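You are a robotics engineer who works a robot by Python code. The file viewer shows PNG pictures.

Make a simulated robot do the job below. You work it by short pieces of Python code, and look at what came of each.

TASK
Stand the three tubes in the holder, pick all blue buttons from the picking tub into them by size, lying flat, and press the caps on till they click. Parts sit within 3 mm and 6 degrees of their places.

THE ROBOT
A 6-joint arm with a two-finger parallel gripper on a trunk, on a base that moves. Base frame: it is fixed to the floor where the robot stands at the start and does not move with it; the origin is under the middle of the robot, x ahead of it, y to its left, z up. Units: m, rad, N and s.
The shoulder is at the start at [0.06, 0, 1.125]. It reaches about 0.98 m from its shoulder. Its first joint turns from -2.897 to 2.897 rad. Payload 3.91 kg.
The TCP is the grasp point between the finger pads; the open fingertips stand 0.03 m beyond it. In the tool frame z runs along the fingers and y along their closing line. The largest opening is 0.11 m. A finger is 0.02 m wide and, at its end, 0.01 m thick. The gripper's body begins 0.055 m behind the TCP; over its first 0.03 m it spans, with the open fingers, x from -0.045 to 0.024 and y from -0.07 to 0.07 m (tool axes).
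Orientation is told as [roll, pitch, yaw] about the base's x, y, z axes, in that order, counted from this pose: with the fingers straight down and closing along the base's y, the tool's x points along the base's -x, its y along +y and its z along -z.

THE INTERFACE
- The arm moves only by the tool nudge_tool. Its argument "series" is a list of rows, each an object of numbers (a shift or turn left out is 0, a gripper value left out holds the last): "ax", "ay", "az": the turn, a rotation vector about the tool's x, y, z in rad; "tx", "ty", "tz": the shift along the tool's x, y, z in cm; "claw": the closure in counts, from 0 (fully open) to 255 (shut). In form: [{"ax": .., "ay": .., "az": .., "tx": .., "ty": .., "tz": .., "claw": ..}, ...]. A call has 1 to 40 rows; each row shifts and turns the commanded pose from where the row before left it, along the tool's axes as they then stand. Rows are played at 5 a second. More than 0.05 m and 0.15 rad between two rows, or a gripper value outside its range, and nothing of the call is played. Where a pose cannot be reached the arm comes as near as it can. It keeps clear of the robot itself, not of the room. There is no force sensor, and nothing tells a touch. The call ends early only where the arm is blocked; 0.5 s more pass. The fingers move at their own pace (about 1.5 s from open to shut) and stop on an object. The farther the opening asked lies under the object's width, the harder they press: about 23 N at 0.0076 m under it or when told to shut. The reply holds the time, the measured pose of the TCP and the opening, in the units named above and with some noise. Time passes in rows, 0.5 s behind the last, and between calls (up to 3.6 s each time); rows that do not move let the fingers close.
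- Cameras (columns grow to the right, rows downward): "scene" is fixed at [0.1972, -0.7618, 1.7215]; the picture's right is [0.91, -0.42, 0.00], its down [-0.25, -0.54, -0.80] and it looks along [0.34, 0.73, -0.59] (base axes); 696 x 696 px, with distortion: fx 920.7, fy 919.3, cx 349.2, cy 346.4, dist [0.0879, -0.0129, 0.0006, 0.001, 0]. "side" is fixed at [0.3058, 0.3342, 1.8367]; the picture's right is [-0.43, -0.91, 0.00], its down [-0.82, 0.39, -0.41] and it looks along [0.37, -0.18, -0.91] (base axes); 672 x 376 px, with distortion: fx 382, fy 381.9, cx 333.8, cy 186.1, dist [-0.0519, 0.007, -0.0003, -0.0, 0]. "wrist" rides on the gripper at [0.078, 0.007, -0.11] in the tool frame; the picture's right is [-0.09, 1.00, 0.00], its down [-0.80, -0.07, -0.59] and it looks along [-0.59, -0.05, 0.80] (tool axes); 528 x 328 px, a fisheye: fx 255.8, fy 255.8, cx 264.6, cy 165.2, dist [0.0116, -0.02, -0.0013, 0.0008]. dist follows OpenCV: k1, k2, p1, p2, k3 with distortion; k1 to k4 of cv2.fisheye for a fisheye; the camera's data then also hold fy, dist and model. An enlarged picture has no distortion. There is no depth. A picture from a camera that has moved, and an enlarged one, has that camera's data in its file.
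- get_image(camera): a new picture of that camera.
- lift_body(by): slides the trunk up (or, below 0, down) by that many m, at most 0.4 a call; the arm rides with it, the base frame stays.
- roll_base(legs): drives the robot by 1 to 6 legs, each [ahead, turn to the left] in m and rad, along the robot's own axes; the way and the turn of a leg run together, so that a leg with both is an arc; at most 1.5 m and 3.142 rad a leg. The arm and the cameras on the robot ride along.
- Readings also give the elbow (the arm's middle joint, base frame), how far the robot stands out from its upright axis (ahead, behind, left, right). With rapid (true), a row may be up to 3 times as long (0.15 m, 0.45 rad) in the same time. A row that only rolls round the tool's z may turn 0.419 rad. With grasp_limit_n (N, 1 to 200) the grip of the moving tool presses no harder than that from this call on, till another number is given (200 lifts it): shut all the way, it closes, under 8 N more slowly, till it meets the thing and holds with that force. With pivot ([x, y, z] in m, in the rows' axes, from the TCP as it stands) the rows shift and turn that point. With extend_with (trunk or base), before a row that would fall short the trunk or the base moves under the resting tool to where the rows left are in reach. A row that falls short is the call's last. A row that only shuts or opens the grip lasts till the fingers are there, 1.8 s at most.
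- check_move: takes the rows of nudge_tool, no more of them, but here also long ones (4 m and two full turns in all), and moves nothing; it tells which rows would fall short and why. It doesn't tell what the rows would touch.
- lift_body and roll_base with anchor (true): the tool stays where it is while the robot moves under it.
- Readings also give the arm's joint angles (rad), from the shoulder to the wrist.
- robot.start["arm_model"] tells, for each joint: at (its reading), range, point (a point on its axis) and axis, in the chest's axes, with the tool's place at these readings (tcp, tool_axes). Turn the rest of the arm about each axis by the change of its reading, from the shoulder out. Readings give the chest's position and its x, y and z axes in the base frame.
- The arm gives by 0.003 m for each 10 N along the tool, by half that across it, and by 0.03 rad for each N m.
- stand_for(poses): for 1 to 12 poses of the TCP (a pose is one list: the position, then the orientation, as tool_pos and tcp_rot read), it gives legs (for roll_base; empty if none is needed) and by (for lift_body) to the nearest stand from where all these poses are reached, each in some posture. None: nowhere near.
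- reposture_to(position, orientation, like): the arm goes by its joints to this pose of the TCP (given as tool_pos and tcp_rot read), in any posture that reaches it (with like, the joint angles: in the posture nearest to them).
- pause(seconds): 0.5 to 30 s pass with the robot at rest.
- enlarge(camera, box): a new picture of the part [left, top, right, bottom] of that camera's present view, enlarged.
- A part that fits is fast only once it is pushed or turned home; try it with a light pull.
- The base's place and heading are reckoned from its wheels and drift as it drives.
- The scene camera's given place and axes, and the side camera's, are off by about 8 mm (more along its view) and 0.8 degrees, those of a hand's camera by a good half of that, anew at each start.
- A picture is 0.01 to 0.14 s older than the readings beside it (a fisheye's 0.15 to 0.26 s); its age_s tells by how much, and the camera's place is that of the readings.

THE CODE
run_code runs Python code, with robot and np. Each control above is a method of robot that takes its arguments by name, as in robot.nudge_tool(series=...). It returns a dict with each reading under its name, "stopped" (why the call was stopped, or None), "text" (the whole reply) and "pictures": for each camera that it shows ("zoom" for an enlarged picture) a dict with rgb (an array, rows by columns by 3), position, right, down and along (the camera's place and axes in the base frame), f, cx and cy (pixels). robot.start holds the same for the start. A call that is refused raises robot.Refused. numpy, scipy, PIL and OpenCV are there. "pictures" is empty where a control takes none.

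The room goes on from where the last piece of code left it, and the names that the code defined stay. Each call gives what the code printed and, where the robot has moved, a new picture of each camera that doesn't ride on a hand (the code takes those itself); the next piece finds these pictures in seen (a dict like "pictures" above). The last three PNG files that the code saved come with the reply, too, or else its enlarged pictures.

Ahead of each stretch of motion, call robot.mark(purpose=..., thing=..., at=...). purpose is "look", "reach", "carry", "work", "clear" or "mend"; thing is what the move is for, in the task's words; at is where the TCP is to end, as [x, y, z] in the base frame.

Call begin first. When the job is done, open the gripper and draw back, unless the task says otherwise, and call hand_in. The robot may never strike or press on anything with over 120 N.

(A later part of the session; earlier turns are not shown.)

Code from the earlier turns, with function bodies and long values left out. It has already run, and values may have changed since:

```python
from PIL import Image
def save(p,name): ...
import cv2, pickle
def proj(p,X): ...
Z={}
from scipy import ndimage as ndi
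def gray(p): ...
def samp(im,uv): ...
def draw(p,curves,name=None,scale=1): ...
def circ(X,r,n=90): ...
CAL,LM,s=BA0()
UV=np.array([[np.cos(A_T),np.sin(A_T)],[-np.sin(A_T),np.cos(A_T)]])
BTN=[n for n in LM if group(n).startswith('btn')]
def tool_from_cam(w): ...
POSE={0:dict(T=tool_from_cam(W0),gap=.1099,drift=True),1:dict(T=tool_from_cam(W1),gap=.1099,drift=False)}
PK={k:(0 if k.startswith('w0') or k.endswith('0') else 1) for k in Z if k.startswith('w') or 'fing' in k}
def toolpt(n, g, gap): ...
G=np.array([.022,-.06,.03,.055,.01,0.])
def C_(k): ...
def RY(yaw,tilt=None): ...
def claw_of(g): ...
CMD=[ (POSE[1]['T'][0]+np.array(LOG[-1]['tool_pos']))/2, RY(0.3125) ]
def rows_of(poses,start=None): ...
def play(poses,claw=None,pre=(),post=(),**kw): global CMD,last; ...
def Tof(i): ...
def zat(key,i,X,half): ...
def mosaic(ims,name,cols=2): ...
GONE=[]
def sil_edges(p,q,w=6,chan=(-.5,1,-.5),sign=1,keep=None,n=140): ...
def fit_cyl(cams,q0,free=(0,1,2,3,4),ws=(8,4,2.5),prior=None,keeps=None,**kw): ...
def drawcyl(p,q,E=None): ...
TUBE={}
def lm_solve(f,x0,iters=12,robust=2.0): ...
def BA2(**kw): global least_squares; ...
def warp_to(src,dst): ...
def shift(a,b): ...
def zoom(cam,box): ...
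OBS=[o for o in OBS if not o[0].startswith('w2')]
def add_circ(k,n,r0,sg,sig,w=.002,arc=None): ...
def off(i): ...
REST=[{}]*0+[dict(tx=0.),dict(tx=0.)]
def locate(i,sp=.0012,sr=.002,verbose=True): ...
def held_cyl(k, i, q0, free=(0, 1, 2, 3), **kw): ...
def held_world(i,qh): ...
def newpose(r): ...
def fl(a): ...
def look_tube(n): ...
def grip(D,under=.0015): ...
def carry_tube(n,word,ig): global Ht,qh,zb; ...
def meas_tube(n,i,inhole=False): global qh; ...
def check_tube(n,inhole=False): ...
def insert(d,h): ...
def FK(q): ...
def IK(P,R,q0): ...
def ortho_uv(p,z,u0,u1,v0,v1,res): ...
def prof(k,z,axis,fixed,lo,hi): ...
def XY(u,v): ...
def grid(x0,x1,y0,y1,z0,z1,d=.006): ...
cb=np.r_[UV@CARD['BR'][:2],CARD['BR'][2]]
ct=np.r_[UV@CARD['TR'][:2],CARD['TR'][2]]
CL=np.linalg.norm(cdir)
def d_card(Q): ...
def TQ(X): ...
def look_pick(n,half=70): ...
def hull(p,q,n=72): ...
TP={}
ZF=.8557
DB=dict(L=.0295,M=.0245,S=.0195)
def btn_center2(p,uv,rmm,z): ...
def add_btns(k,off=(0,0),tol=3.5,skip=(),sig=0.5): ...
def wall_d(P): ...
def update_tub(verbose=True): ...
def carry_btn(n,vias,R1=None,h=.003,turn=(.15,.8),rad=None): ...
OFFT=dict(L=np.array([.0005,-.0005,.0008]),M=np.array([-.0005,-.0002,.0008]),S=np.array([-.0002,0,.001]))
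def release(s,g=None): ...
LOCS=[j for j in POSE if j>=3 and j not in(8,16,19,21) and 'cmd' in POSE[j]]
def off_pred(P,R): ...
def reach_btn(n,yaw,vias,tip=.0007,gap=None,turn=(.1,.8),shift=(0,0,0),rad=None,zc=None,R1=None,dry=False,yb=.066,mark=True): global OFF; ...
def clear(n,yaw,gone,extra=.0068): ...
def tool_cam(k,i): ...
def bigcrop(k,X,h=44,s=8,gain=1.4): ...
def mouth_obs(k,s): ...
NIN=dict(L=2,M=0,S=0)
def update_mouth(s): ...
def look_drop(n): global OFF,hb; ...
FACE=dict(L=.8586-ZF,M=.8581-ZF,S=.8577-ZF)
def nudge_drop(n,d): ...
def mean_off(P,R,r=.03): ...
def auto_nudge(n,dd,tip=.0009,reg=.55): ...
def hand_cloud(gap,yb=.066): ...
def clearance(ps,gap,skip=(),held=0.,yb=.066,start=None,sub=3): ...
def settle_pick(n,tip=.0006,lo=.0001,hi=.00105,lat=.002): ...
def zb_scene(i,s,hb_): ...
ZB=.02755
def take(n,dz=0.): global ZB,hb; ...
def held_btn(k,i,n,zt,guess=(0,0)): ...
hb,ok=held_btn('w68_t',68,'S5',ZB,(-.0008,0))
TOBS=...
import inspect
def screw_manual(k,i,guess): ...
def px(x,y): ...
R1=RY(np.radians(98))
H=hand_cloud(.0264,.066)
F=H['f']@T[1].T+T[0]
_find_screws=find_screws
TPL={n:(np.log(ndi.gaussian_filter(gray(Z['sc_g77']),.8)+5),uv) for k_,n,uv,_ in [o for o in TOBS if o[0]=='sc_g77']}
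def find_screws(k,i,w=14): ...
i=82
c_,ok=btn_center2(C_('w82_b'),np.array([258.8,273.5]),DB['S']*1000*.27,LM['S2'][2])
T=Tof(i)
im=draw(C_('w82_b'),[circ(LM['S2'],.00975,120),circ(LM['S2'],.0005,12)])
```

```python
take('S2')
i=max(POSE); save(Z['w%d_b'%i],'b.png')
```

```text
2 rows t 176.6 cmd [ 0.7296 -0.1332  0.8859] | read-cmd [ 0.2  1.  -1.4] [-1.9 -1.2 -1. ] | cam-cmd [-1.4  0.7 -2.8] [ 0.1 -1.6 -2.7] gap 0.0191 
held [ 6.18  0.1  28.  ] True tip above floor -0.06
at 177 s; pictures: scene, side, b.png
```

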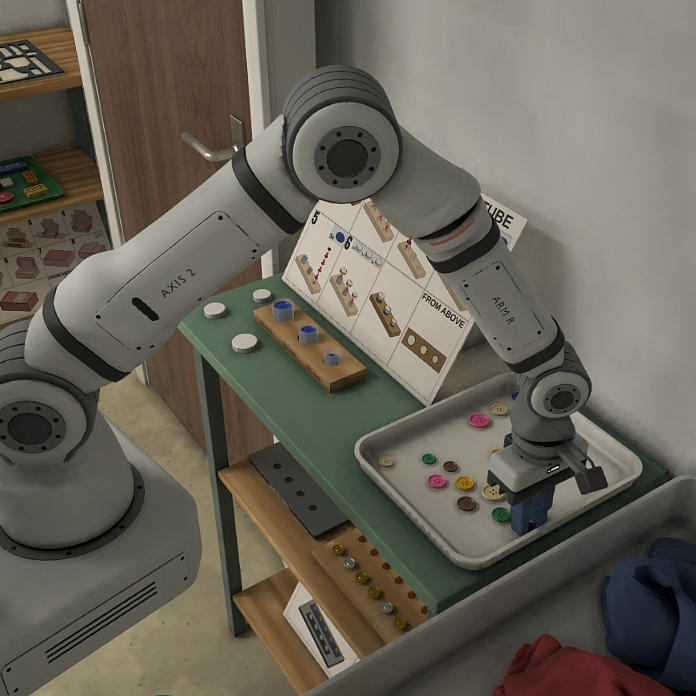

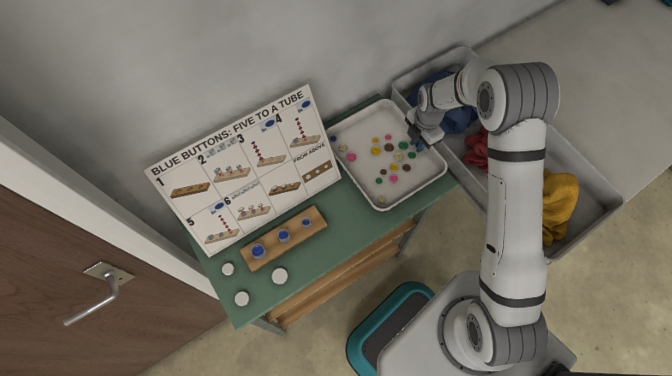

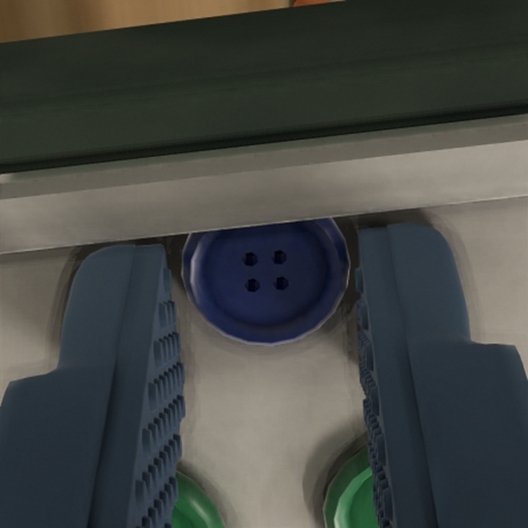

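```python
TP['S'][:2]=update_mouth('S')
OFFT['S']=np.array([-.0008,.0003,.0000])
r=carry_btn('S2',[],R1=RY(.15),h=.0021,turn=(.15,.85))
i,dd=look_drop('S2'); LOCS.append(i); print(dd*1000)
```

```text
mouth S moved [0.01 0.01] 0.27
19 {'reach': -0.0, 'roll': 0.99, 'card': 54.8, 'wall': 154.4, 'arm-card': 133.9, 'tubes': 32.9, 'tub': 6.6, 'btn': 9.3}
21 rows t 180.9 cmd [0.6436 0.2615 0.9195] | read-cmd [-0.  -0.6 -2.8] [ 2.6 -3.7 -4. ] | cam-cmd [-2.4 -1.3 -2.3] [ 1.4 -4.5 -3.9] gap 0.0191 
mouth in wrist [0.18 0.46 0.  ] 0.018
locate 84 1 4 d [-0.6 -1.4 -1.2  0.2  0.8  0.1] sd [0.13 0.14 0.19 1.6  1.29 1.58] max res 0.3 true-cmd [-1.45 -1.07 -1.21]
held [ 5.98  0.05 28.  ] True button - mouth [-0.36 -1.31] tip over rim 0.89 bottom over rim 0.87
[-0.35631321 -1.30980103  0.89013748]
at 181 s; pictures: scene, side, a.png
```

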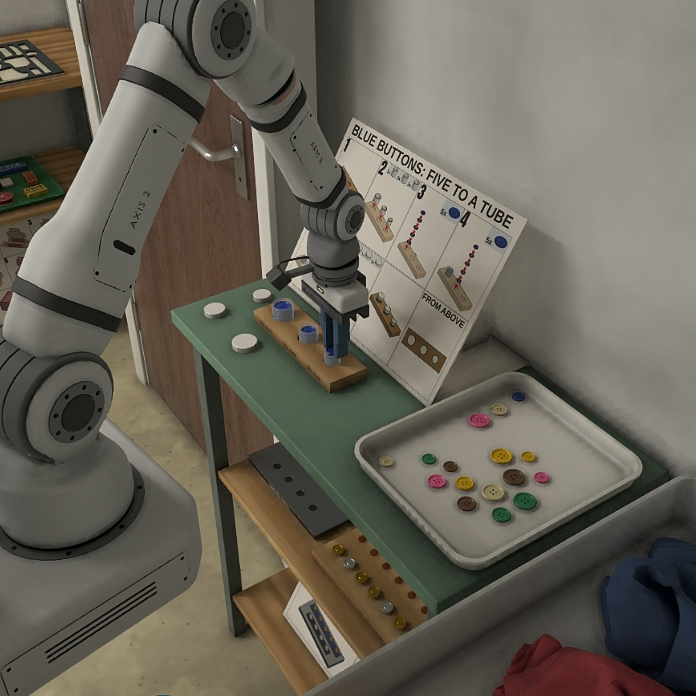

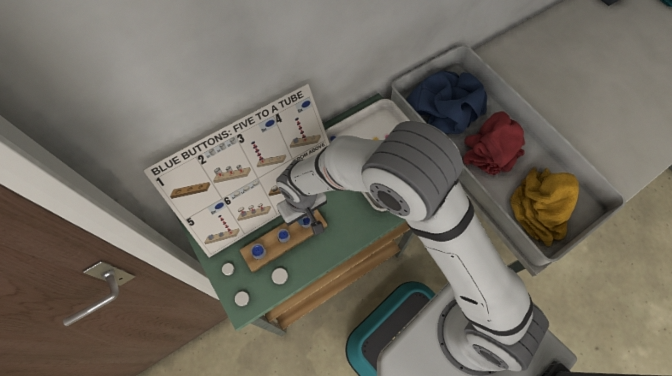

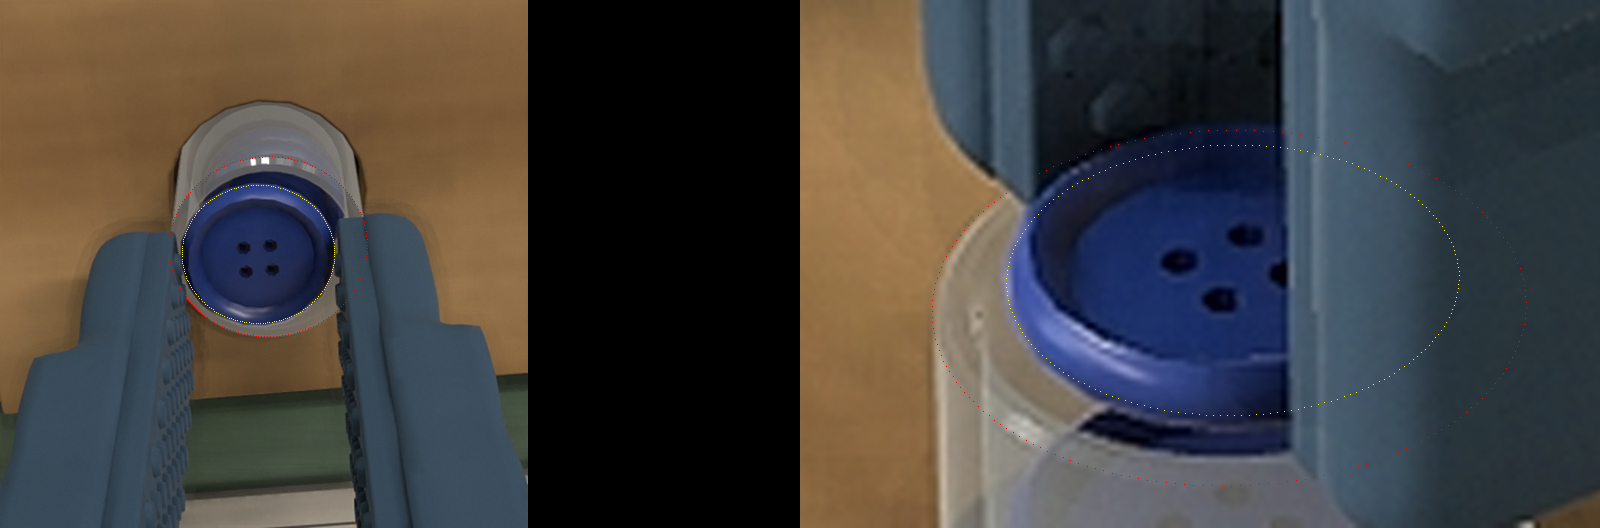

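```python
dd=nudge_drop('S2',[.00015,.0008,0.]); print(dd*1000)
```

```text
4 rows t 181.8 cmd [0.6438 0.2623 0.9195] | read-cmd [-0.2 -1.  -2.2] [ 0.6 -4.  -2. ] | cam-cmd [-1.7 -1.2 -1.4] [ 0.8 -3.6 -3.6] gap 0.0191 
mouth in wrist [0.21 0.96 0.  ] 0.014
locate 85 1 4 d [-0.6 -1.9 -0.8  0.3  0.8 -0.5] sd [0.13 0.14 0.19 1.6  1.29 1.59] max res 0.3 true-cmd [-1.45 -1.57 -0.77]
held [ 5.98  0.06 28.  ] True button - mouth [-0.22 -1.04] tip over rim 1.33 bottom over rim 1.31
[-0.21599866 -1.03748372  1.33171568]
at 182 s; pictures: scene, side, a.png
```

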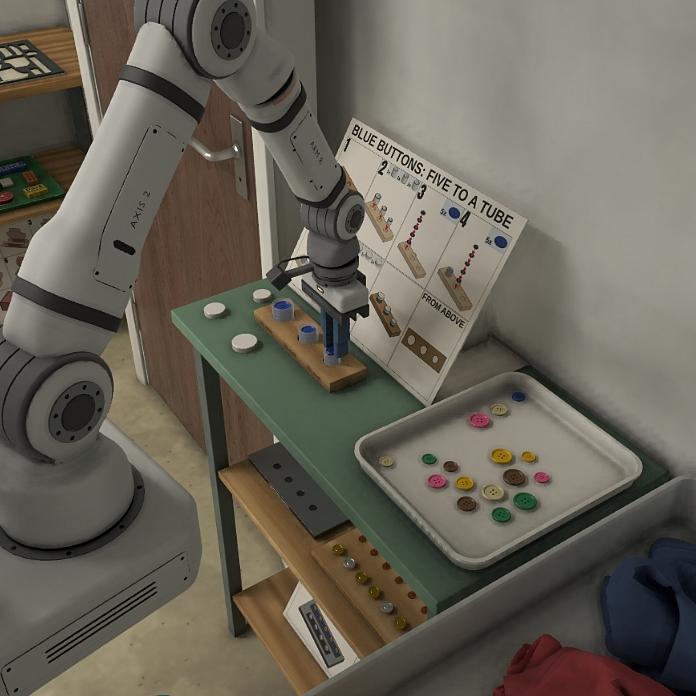

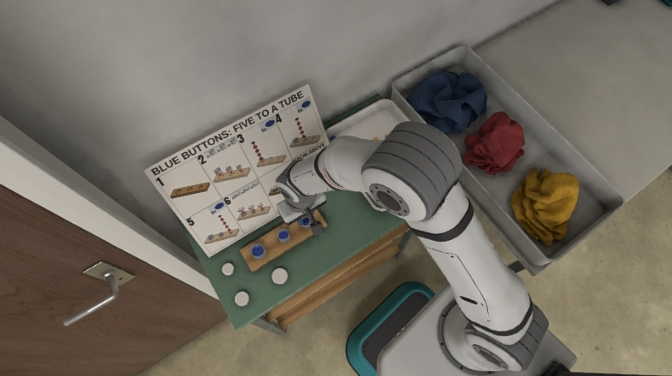

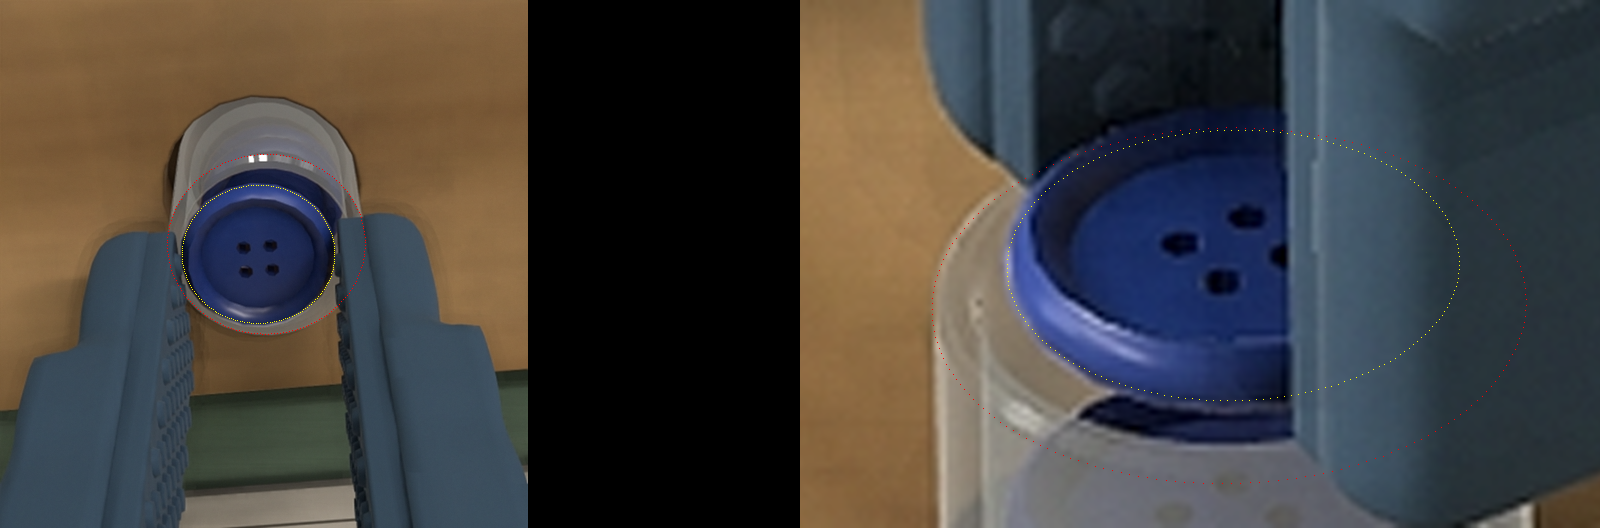

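```python
ims=[bigcrop('sc_g%d'%j,TP['S']+[0,0,-.004],70,4,1.3) for j in (79,80,84,85)]
print([np.shape(a) for a in ims])
a=[np.asarray(x['rgb'] if isinstance(x,dict) else x) for x in ims]
Image.fromarray(np.vstack([np.hstack(a[:2]),np.hstack(a[2:])]).astype(np.uint8)).save('a.png')
```

```text
[(), (), (), ()]
at 182 s; pictures: none, as the robot has not moved
```

```python
ims=[draw(bigcrop('sc_g%d'%j,TP['S']+[0,0,-.004],64,3,1.4),[circ(TP['S'],TUBE['S'][4],100),circ(np.r_[TP['S'][:2],.871],TUBE['S'][4],100)]) for j in (79,80,84,85)]
Image.fromarray(np.vstack([np.hstack(ims[:2]),np.hstack(ims[2:])]).astype(np.uint8)).save('b.png')
print(TUBE['S'],TP['S'],LM['hS'])
```

```text
[0.58552671 0.21053152 0.85205494 0.87754176 0.01282363] [0.63670114 0.26094949 0.88735482] [0.63653885 0.26073473 0.87099936]
at 182 s; pictures: b.png
```

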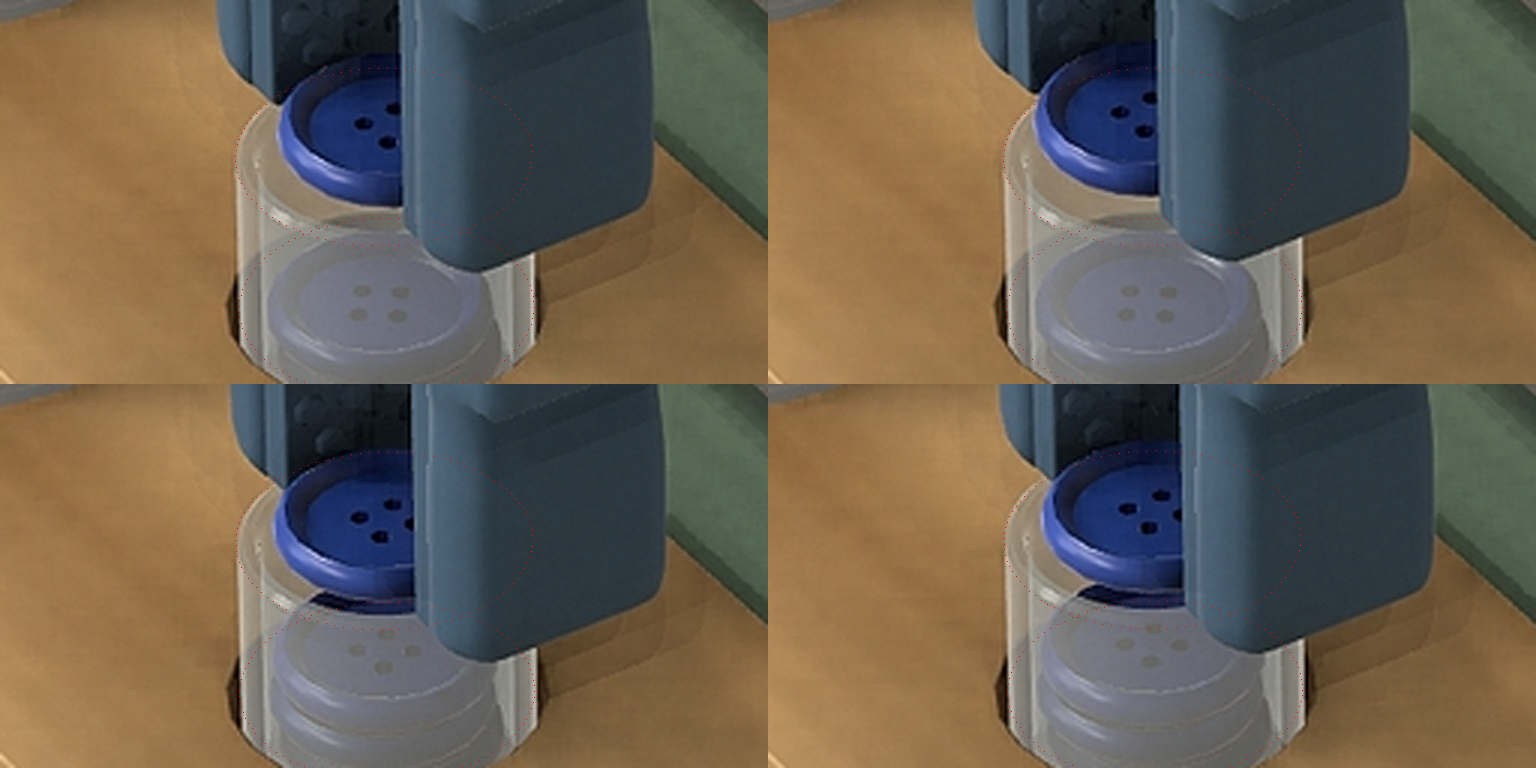

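```python
def reg_shift(kA,kB,pts3,rng=.002):
    pA,pB=C_(kA),C_(kB); gA=ndi.gaussian_filter(gray(pA),.8); gB=ndi.gaussian_filter(gray(pB),.8)
    a=samp(gA,proj(pA,pts3)[None])[0]; best=None
    def sc(d):
        b=samp(gB,proj(pB,pts3+[d[0],d[1],0])[None])[0]; return np.corrcoef(a,b)[0,1]
    g=np.arange(-rng,rng+1e-9,.0001); S_=np.array([[sc((x,y)) for y in g] for x in g]); a_,b_=np.unravel_index(S_.argmax(),S_.shape); return np.array([g[a_],g[b_]]),S_.max()
th=np.radians(np.arange(150,245,2.)); 
P3=np.array([[TP['S'][0]+r*np.cos(t),TP['S'][1]+r*np.sin(t),z] for t in th for r in (.0105,.0112,.012,.0128,.0135) for z in (.8874,.887,.8865,.886)])
print('80->84',reg_shift('sc_g80','sc_g84',P3)); print('84->85',reg_shift('sc_g84','sc_g85',P3))
P3=np.array([[TP['S'][0]+r*np.cos(t),TP['S'][1]+r*np.sin(t),z] for t in np.radians(np.arange(170,300,2.)) for r in (.0128,) for z in np.arange(.8725,.879,.0004)])
print('84->85 wall',reg_shift('sc_g84','sc_g85',P3))
for j in (79,80,84,85): print(j,(Tof(j)[0]*1000).round(2),[ (o[1],np.round(o[2],1)) for o in TOBS if PK.get(o[0])==j], C_('sc_g%d'%j)['cx'],C_('sc_g%d'%j)['cy'])
```

```text
80->84 (array([-1.e-04, -4.e-04]), np.float64(0.8971066310076475))
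84->85 (array([0.0003, 0.0007]), np.float64(0.9961217921274876))
84->85 wall (array([0.0002, 0.0006]), np.float64(0.9975807066100534))
79 [641.03 260.93 918.82] [('s0', array([367.7, 242.2])), ('s1', array([322.2, 202.1])), ('s2', array([214.6, 107.8])), ('s3', array([171.9,  70.1]))] 435.4 407.8
80 [640.46 261.34 920.08] [('s0', array([363.6, 238.8])), ('s1', array([317.8, 198.4])), ('s2', array([210.4, 104. ])), ('s3', array([167.8,  66.5]))] 435.4 407.8
84 [642.18 260.4  918.24] [('s0', array([365.3, 246. ])), ('s1', array([319.7, 205.2])), ('s2', array([212.9, 110.2])), ('s3', array([170.2,  72.6]))] 429.6 407.8
85 [642.32 260.7  918.69] [('s0', array([365.3, 248.9])), ('s1', array([319.6, 208.2])), ('s2', array([212.9, 113.7])), ('s3', array([170.4,  75.8]))] 429.6 413.4
at 182 s; pictures: none, as the robot has not moved
```

```python
TP['S'][:2]+=[.00025,.00065]; LM['mS']=TP['S']
i=85; locate(i); T=Tof(i); hb,ok=held_btn('w85_t',i,'S2',ZB,hb[:2]); X=T[0]+T[1]@hb
print(((X-TP['S'])*1000).round(2),'tip',(T[0][2]-.03-TP['S'][2])*1000, ZB, FACE)
k='w85_t'; p=draw(C_(k),[circ(TP['S'],TUBE['S'][4],120),circ(TP['S'],TUBE['S'][4]-.00185,120),(circ(LM['hS'],.0145,120),(0,255,0))])
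Image.fromarray(cv2.resize(p[64:400,100:436],None,fx=3,fy=3,interpolation=cv2.INTER_CUBIC)).save('a.png')
```

```text
locate 85 1 4 d [-0.3 -1.2 -1.2  0.5 -0.4 -0.5] sd [0.12 0.14 0.19 1.61 1.28 1.59] max res 0.4 true-cmd [-1.09 -0.92 -1.18]
[-0.07 -1.03  2.89] tip 0.9180874392926697 0.027999999999999997 {'L': 0.0029000000000000137, 'M': 0.0023999999999999577, 'S': 0.0020000000000000018}
at 182 s; pictures: a.png
```

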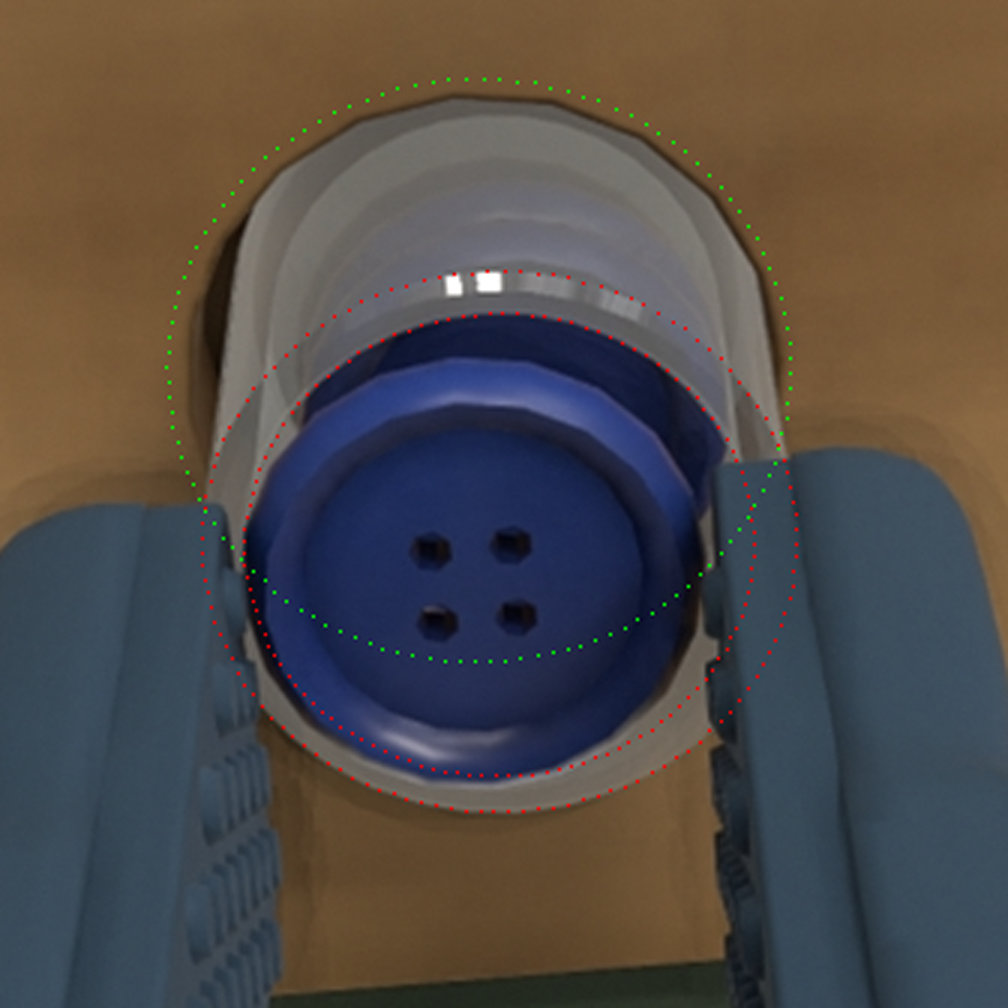

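```python
c=CMD[0].copy()
play([(c+[0,0,.0013],CMD[1].copy()),(c+[0,.0004,.0013],CMD[1].copy())],post=REST); i,dd=look_drop('S2'); LOCS.append(i); print(dd*1000)
print('85->86 wall',reg_shift('sc_g85','sc_g%d'%i,P3))
```

```text
4 rows t 182.7 cmd [0.6438 0.2627 0.9208] | read-cmd [-0.7 -0.9 -2.4] [ 2.6 -3.7 -2. ] | cam-cmd [-2.4 -2.2 -1.4] [ 1.2 -4.  -3.2] gap 0.0191 
mouth in wrist [-0.04  0.53  0.  ] 0.022
locate 86 1 4 d [-1.2 -1.2 -1.   0.5 -0.6 -0.3] sd [0.13 0.14 0.19 1.61 1.27 1.58] max res 0.5 true-cmd [-1.96 -0.85 -1.  ]
held [ 5.99  0.05 28.  ] True button - mouth [-0.95 -0.54] tip over rim 2.4 bottom over rim 2.37
[-0.94890328 -0.53673658  2.40038262]
85->86 wall (array([8.67361738e-19, 8.67361738e-19]), np.float64(0.9988737195199597))
at 183 s; pictures: scene, side, a.png
```

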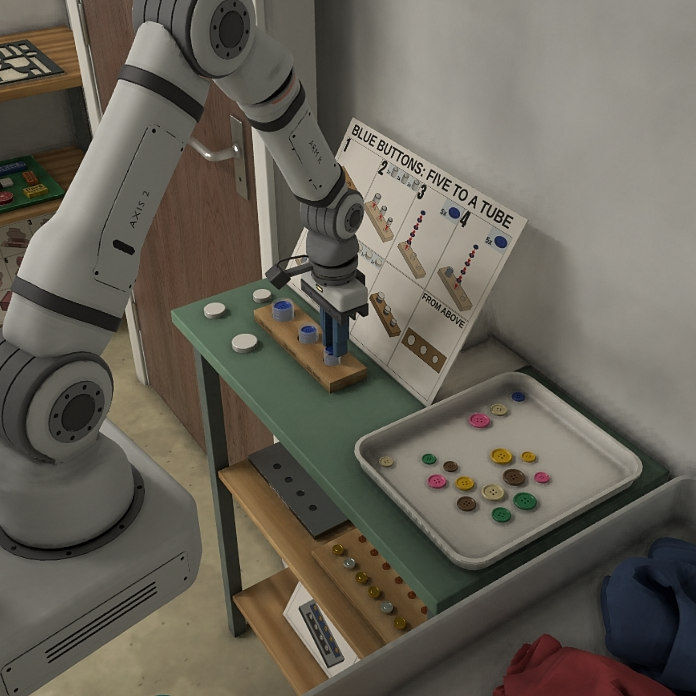

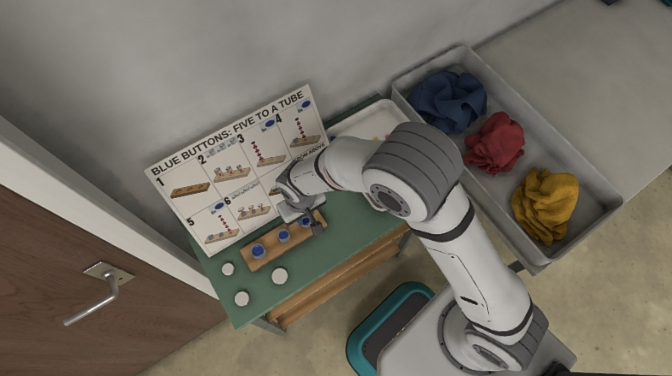

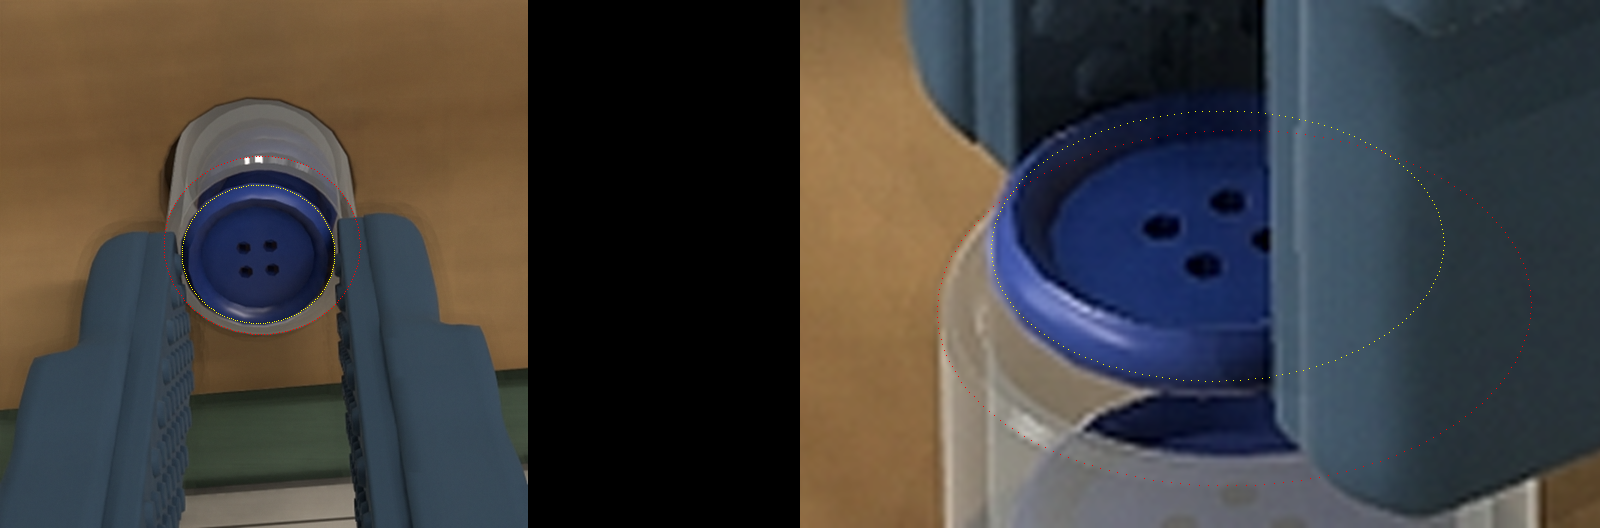

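```python
dd=nudge_drop('S2',[.00065,.00035,-.0001]); print(dd*1000)
```

```text
4 rows t 183.6 cmd [0.6444 0.263  0.9207] | read-cmd [ 0.1 -0.3 -1.3] [ 2.6 -3.7 -2. ] | cam-cmd [ 0.  -1.7 -1.7] [ 3.  -3.3 -3.2] gap 0.0191 
mouth in wrist [0.76 0.14 0.  ] 0.021
locate 87 1 4 d [-0.3 -0.5 -0.6 -0.1  4.7 -0.2] sd [0.13 0.14 0.19 1.6  1.43 1.59] max res 1.3 true-cmd [-1.11 -0.2  -0.59]
held [ 5.95  0.06 28.  ] True button - mouth [0.43 0.49] tip over rim 2.71 bottom over rim 2.72
[0.42933235 0.48652348 2.7114026 ]
at 184 s; pictures: scene, side, a.png
```

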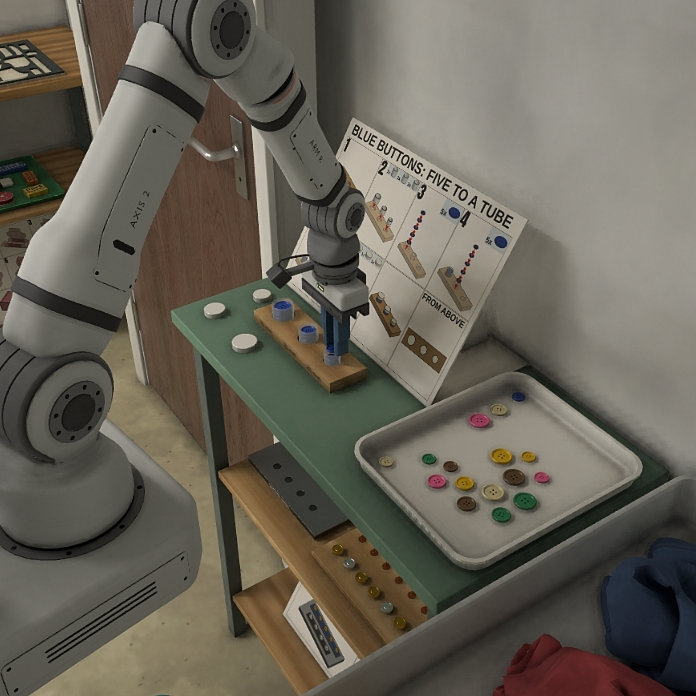

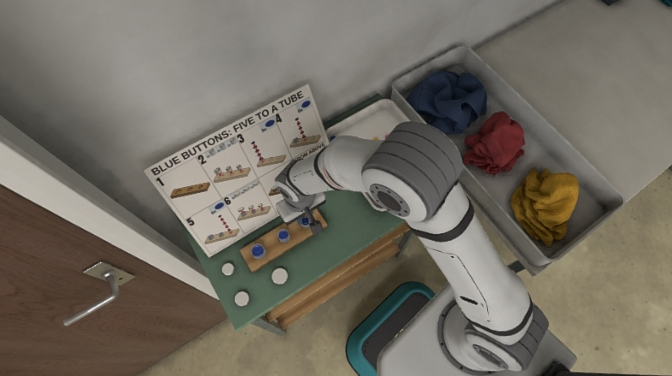

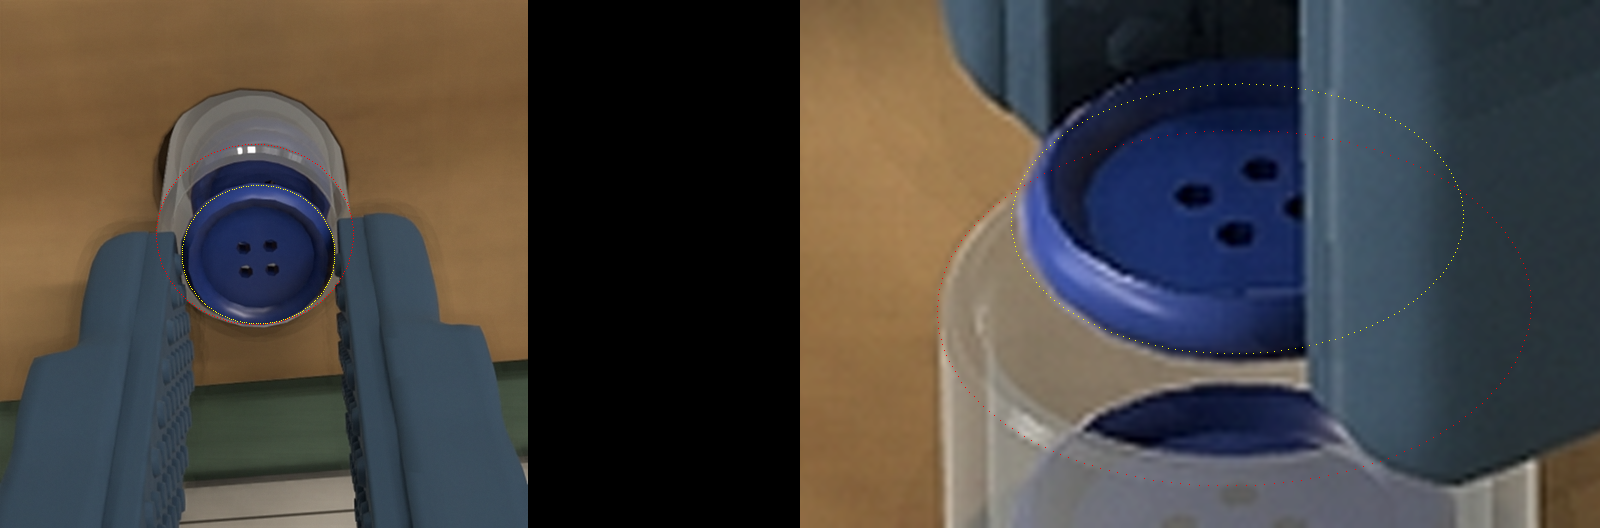

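```python
w=robot.get_image(camera='wrist')['pictures']['wrist']; last['w']=w; last['T']=tool_from_cam(w)
i,dd=look_drop('S2'); print(dd*1000)
for j in (86,87,i): print(j,[ (o[1],np.round(o[2],1)) for o in TOBS if PK.get(o[0])==j], C_('sc_g%d'%j)['cx'],C_('sc_g%d'%j)['cy'])
```

```text
mouth in wrist [0.76 0.14 0.  ] 0.02
locate 88 1 4 d [-0.3 -0.5 -0.6  0.   4.8 -0.3] sd [0.13 0.14 0.19 1.6  1.43 1.59] max res 1.3 true-cmd [-1.12 -0.2  -0.57]
held [ 5.95  0.06 28.  ] True button - mouth [0.42 0.48] tip over rim 2.73 bottom over rim 2.74
[0.42086856 0.48449215 2.73112451]
86 [('s0', array([361.4, 250.2])), ('s1', array([315.7, 209.3])), ('s2', array([208.6, 114.6])), ('s3', array([166.3,  76.9]))] 429.6 419.4
87 [('s0', array([366.8, 244.4])), ('s1', array([321.3, 204. ])), ('s2', array([214.2, 109.2])), ('s3', array([171.9,  71.7]))] 429.6 419.4
88 [('s0', array([366.8, 244.4])), ('s1', array([321.3, 204. ])), ('s2', array([214.2, 109. ])), ('s3', array([171.9,  71.7]))] 429.6 419.4
at 184 s; pictures: a.png
```

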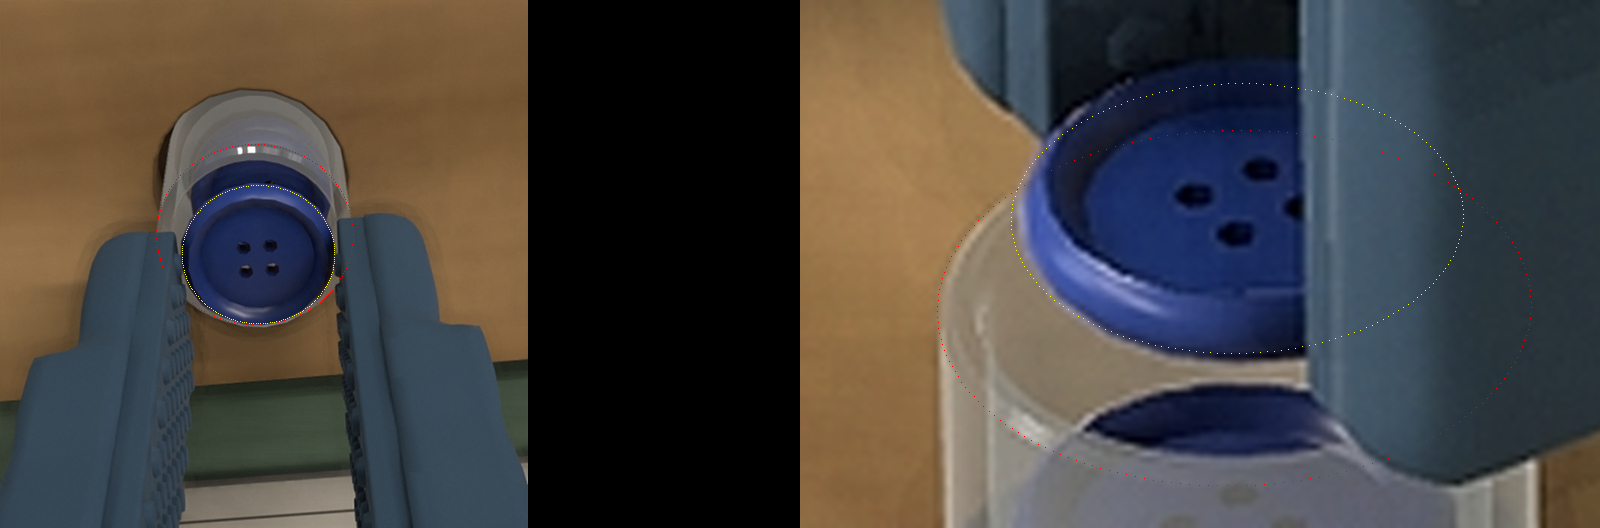

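```python
LOCS[-1]=88
dd=nudge_drop('S2',[-.0004,-.00025,-.0005]); print(dd*1000)
```

```text
4 rows t 184.5 cmd [0.644  0.2628 0.9202] | read-cmd [ 0.1  0.1 -0.9] [ 2.6 -3.7 -2. ] | cam-cmd [ 0.1 -1.4 -1.2] [ 2.9 -3.4 -3.1] gap 0.0191 
mouth in wrist [-0.1  0.3  0. ] 0.018
locate 89 1 4 d [-0.  -0.3  0.1 -0.1 -0.7 -0.7] sd [0.12 0.14 0.19 1.6  1.28 1.59] max res 0.4 true-cmd [-0.82  0.03  0.1 ]
held [ 5.94  0.06 28.  ] True button - mouth [0.48 0.46] tip over rim 2.9 bottom over rim 2.88
[0.47732468 0.46046701 2.90406397]
at 185 s; pictures: scene, side, a.png
```

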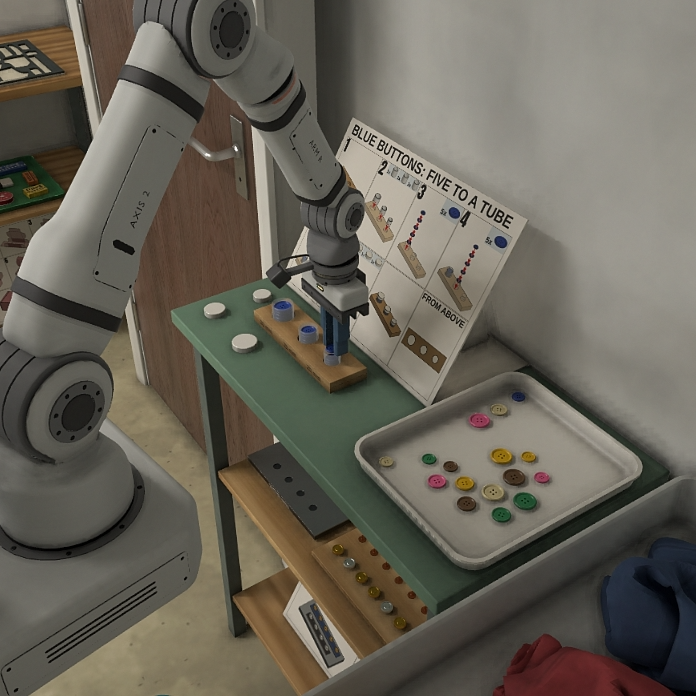

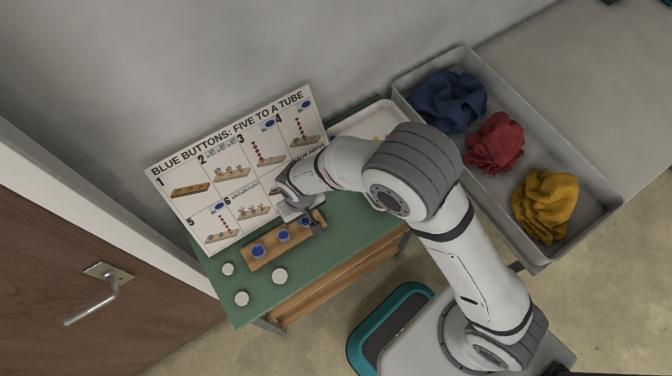

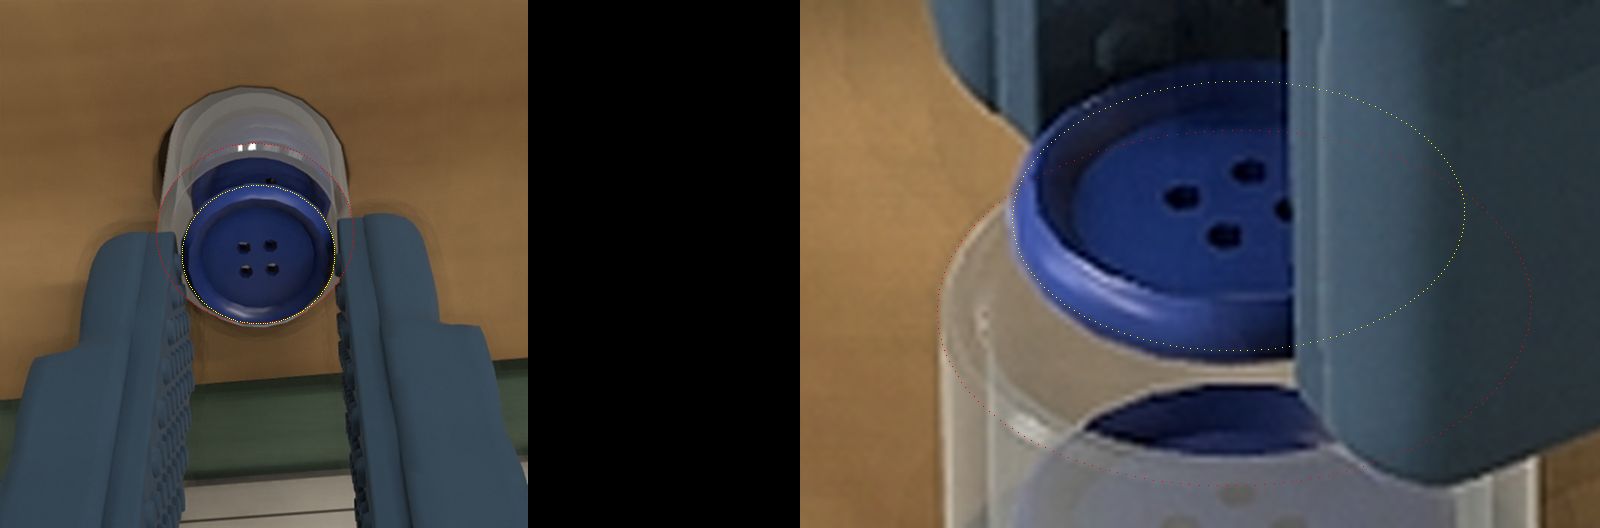

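```python
i=release('S',g=DB['S']+.0062)
```

```text
2 rows t 185.3 cmd [0.644  0.2628 0.9202] | read-cmd [ 1.2 -0.1 -0.2] [ 2.6 -3.7 -2. ] | cam-cmd [-0.6 -1.2 -0.1] [ 2.6 -4.1 -5. ] gap 0.0262
at 185 s; pictures: scene, side, a.png
```

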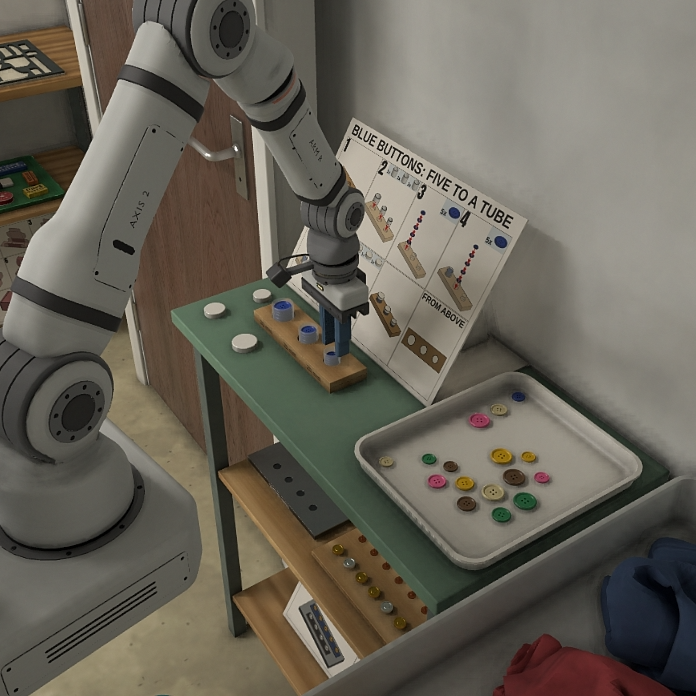

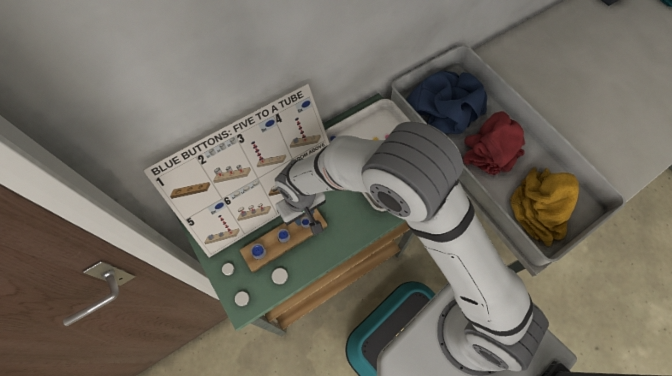

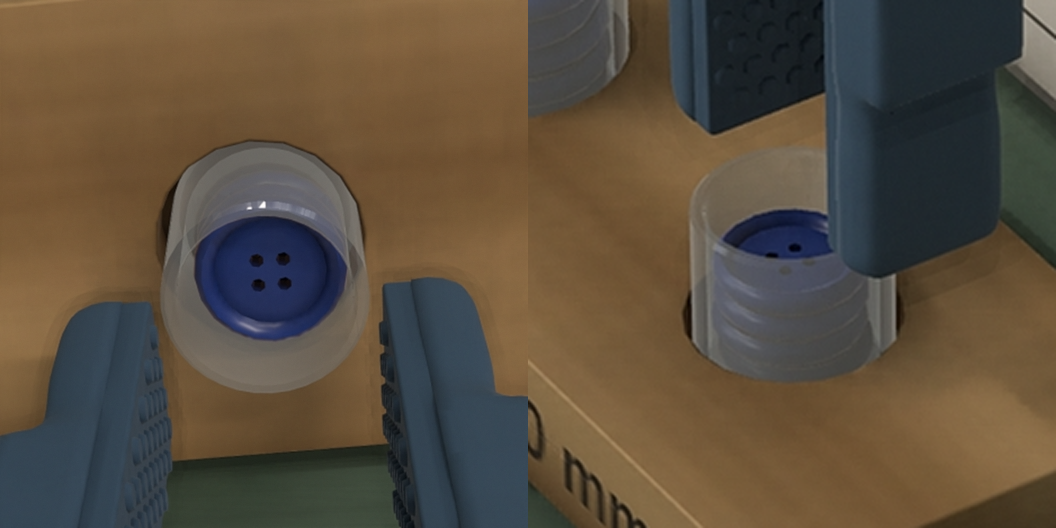

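```python
NIN['S']+=1
print(cb,ct,CL)
i=max(POSE)
p=zat('sc_s1',i,LM['S1'],45); PK.pop('sc_s1'); q=zat('sd_s1',i,LM['S1'],56); PK.pop('sd_s1')
def foot_at(P,R,gap):
    out=[]
    for sg in (-1,1):
        c=np.array([[-.01,sg*gap/2,.03],[.01,sg*gap/2,.03],[.01,sg*(gap/2+.01),.03],[-.01,sg*(gap/2+.01),.03],[-.01,sg*gap/2,.03]])
        out.append(np.vstack([np.linspace(c[j],c[j+1],15) for j in range(4)])@R.T+P)
    return out
P=np.r_[LM['S1'][:2],ZF+.03]
save(dict(rgb=draw(p,foot_at(P,RY(.15),.0262))),'a.png'); save(q,'b.png')
print({m:(TQ(LM[m][None])[0][:2]*1000).round(0) for m in BTN if m not in GONE and np.linalg.norm(LM[m]-LM['S1'])<.15})
```

```text
[0.735072   0.00772993 0.86157552] [0.8843005  0.00823951 1.11487925] 0.2939930672329591
{'S1': array([857., -45.]), 'beigeM': array([814., -52.]), 'pinkL': array([775., -55.]), 'yelL': array([ 753., -127.]), 'yelS': array([ 783., -147.])}
at 185 s; pictures: a.png, b.png
```

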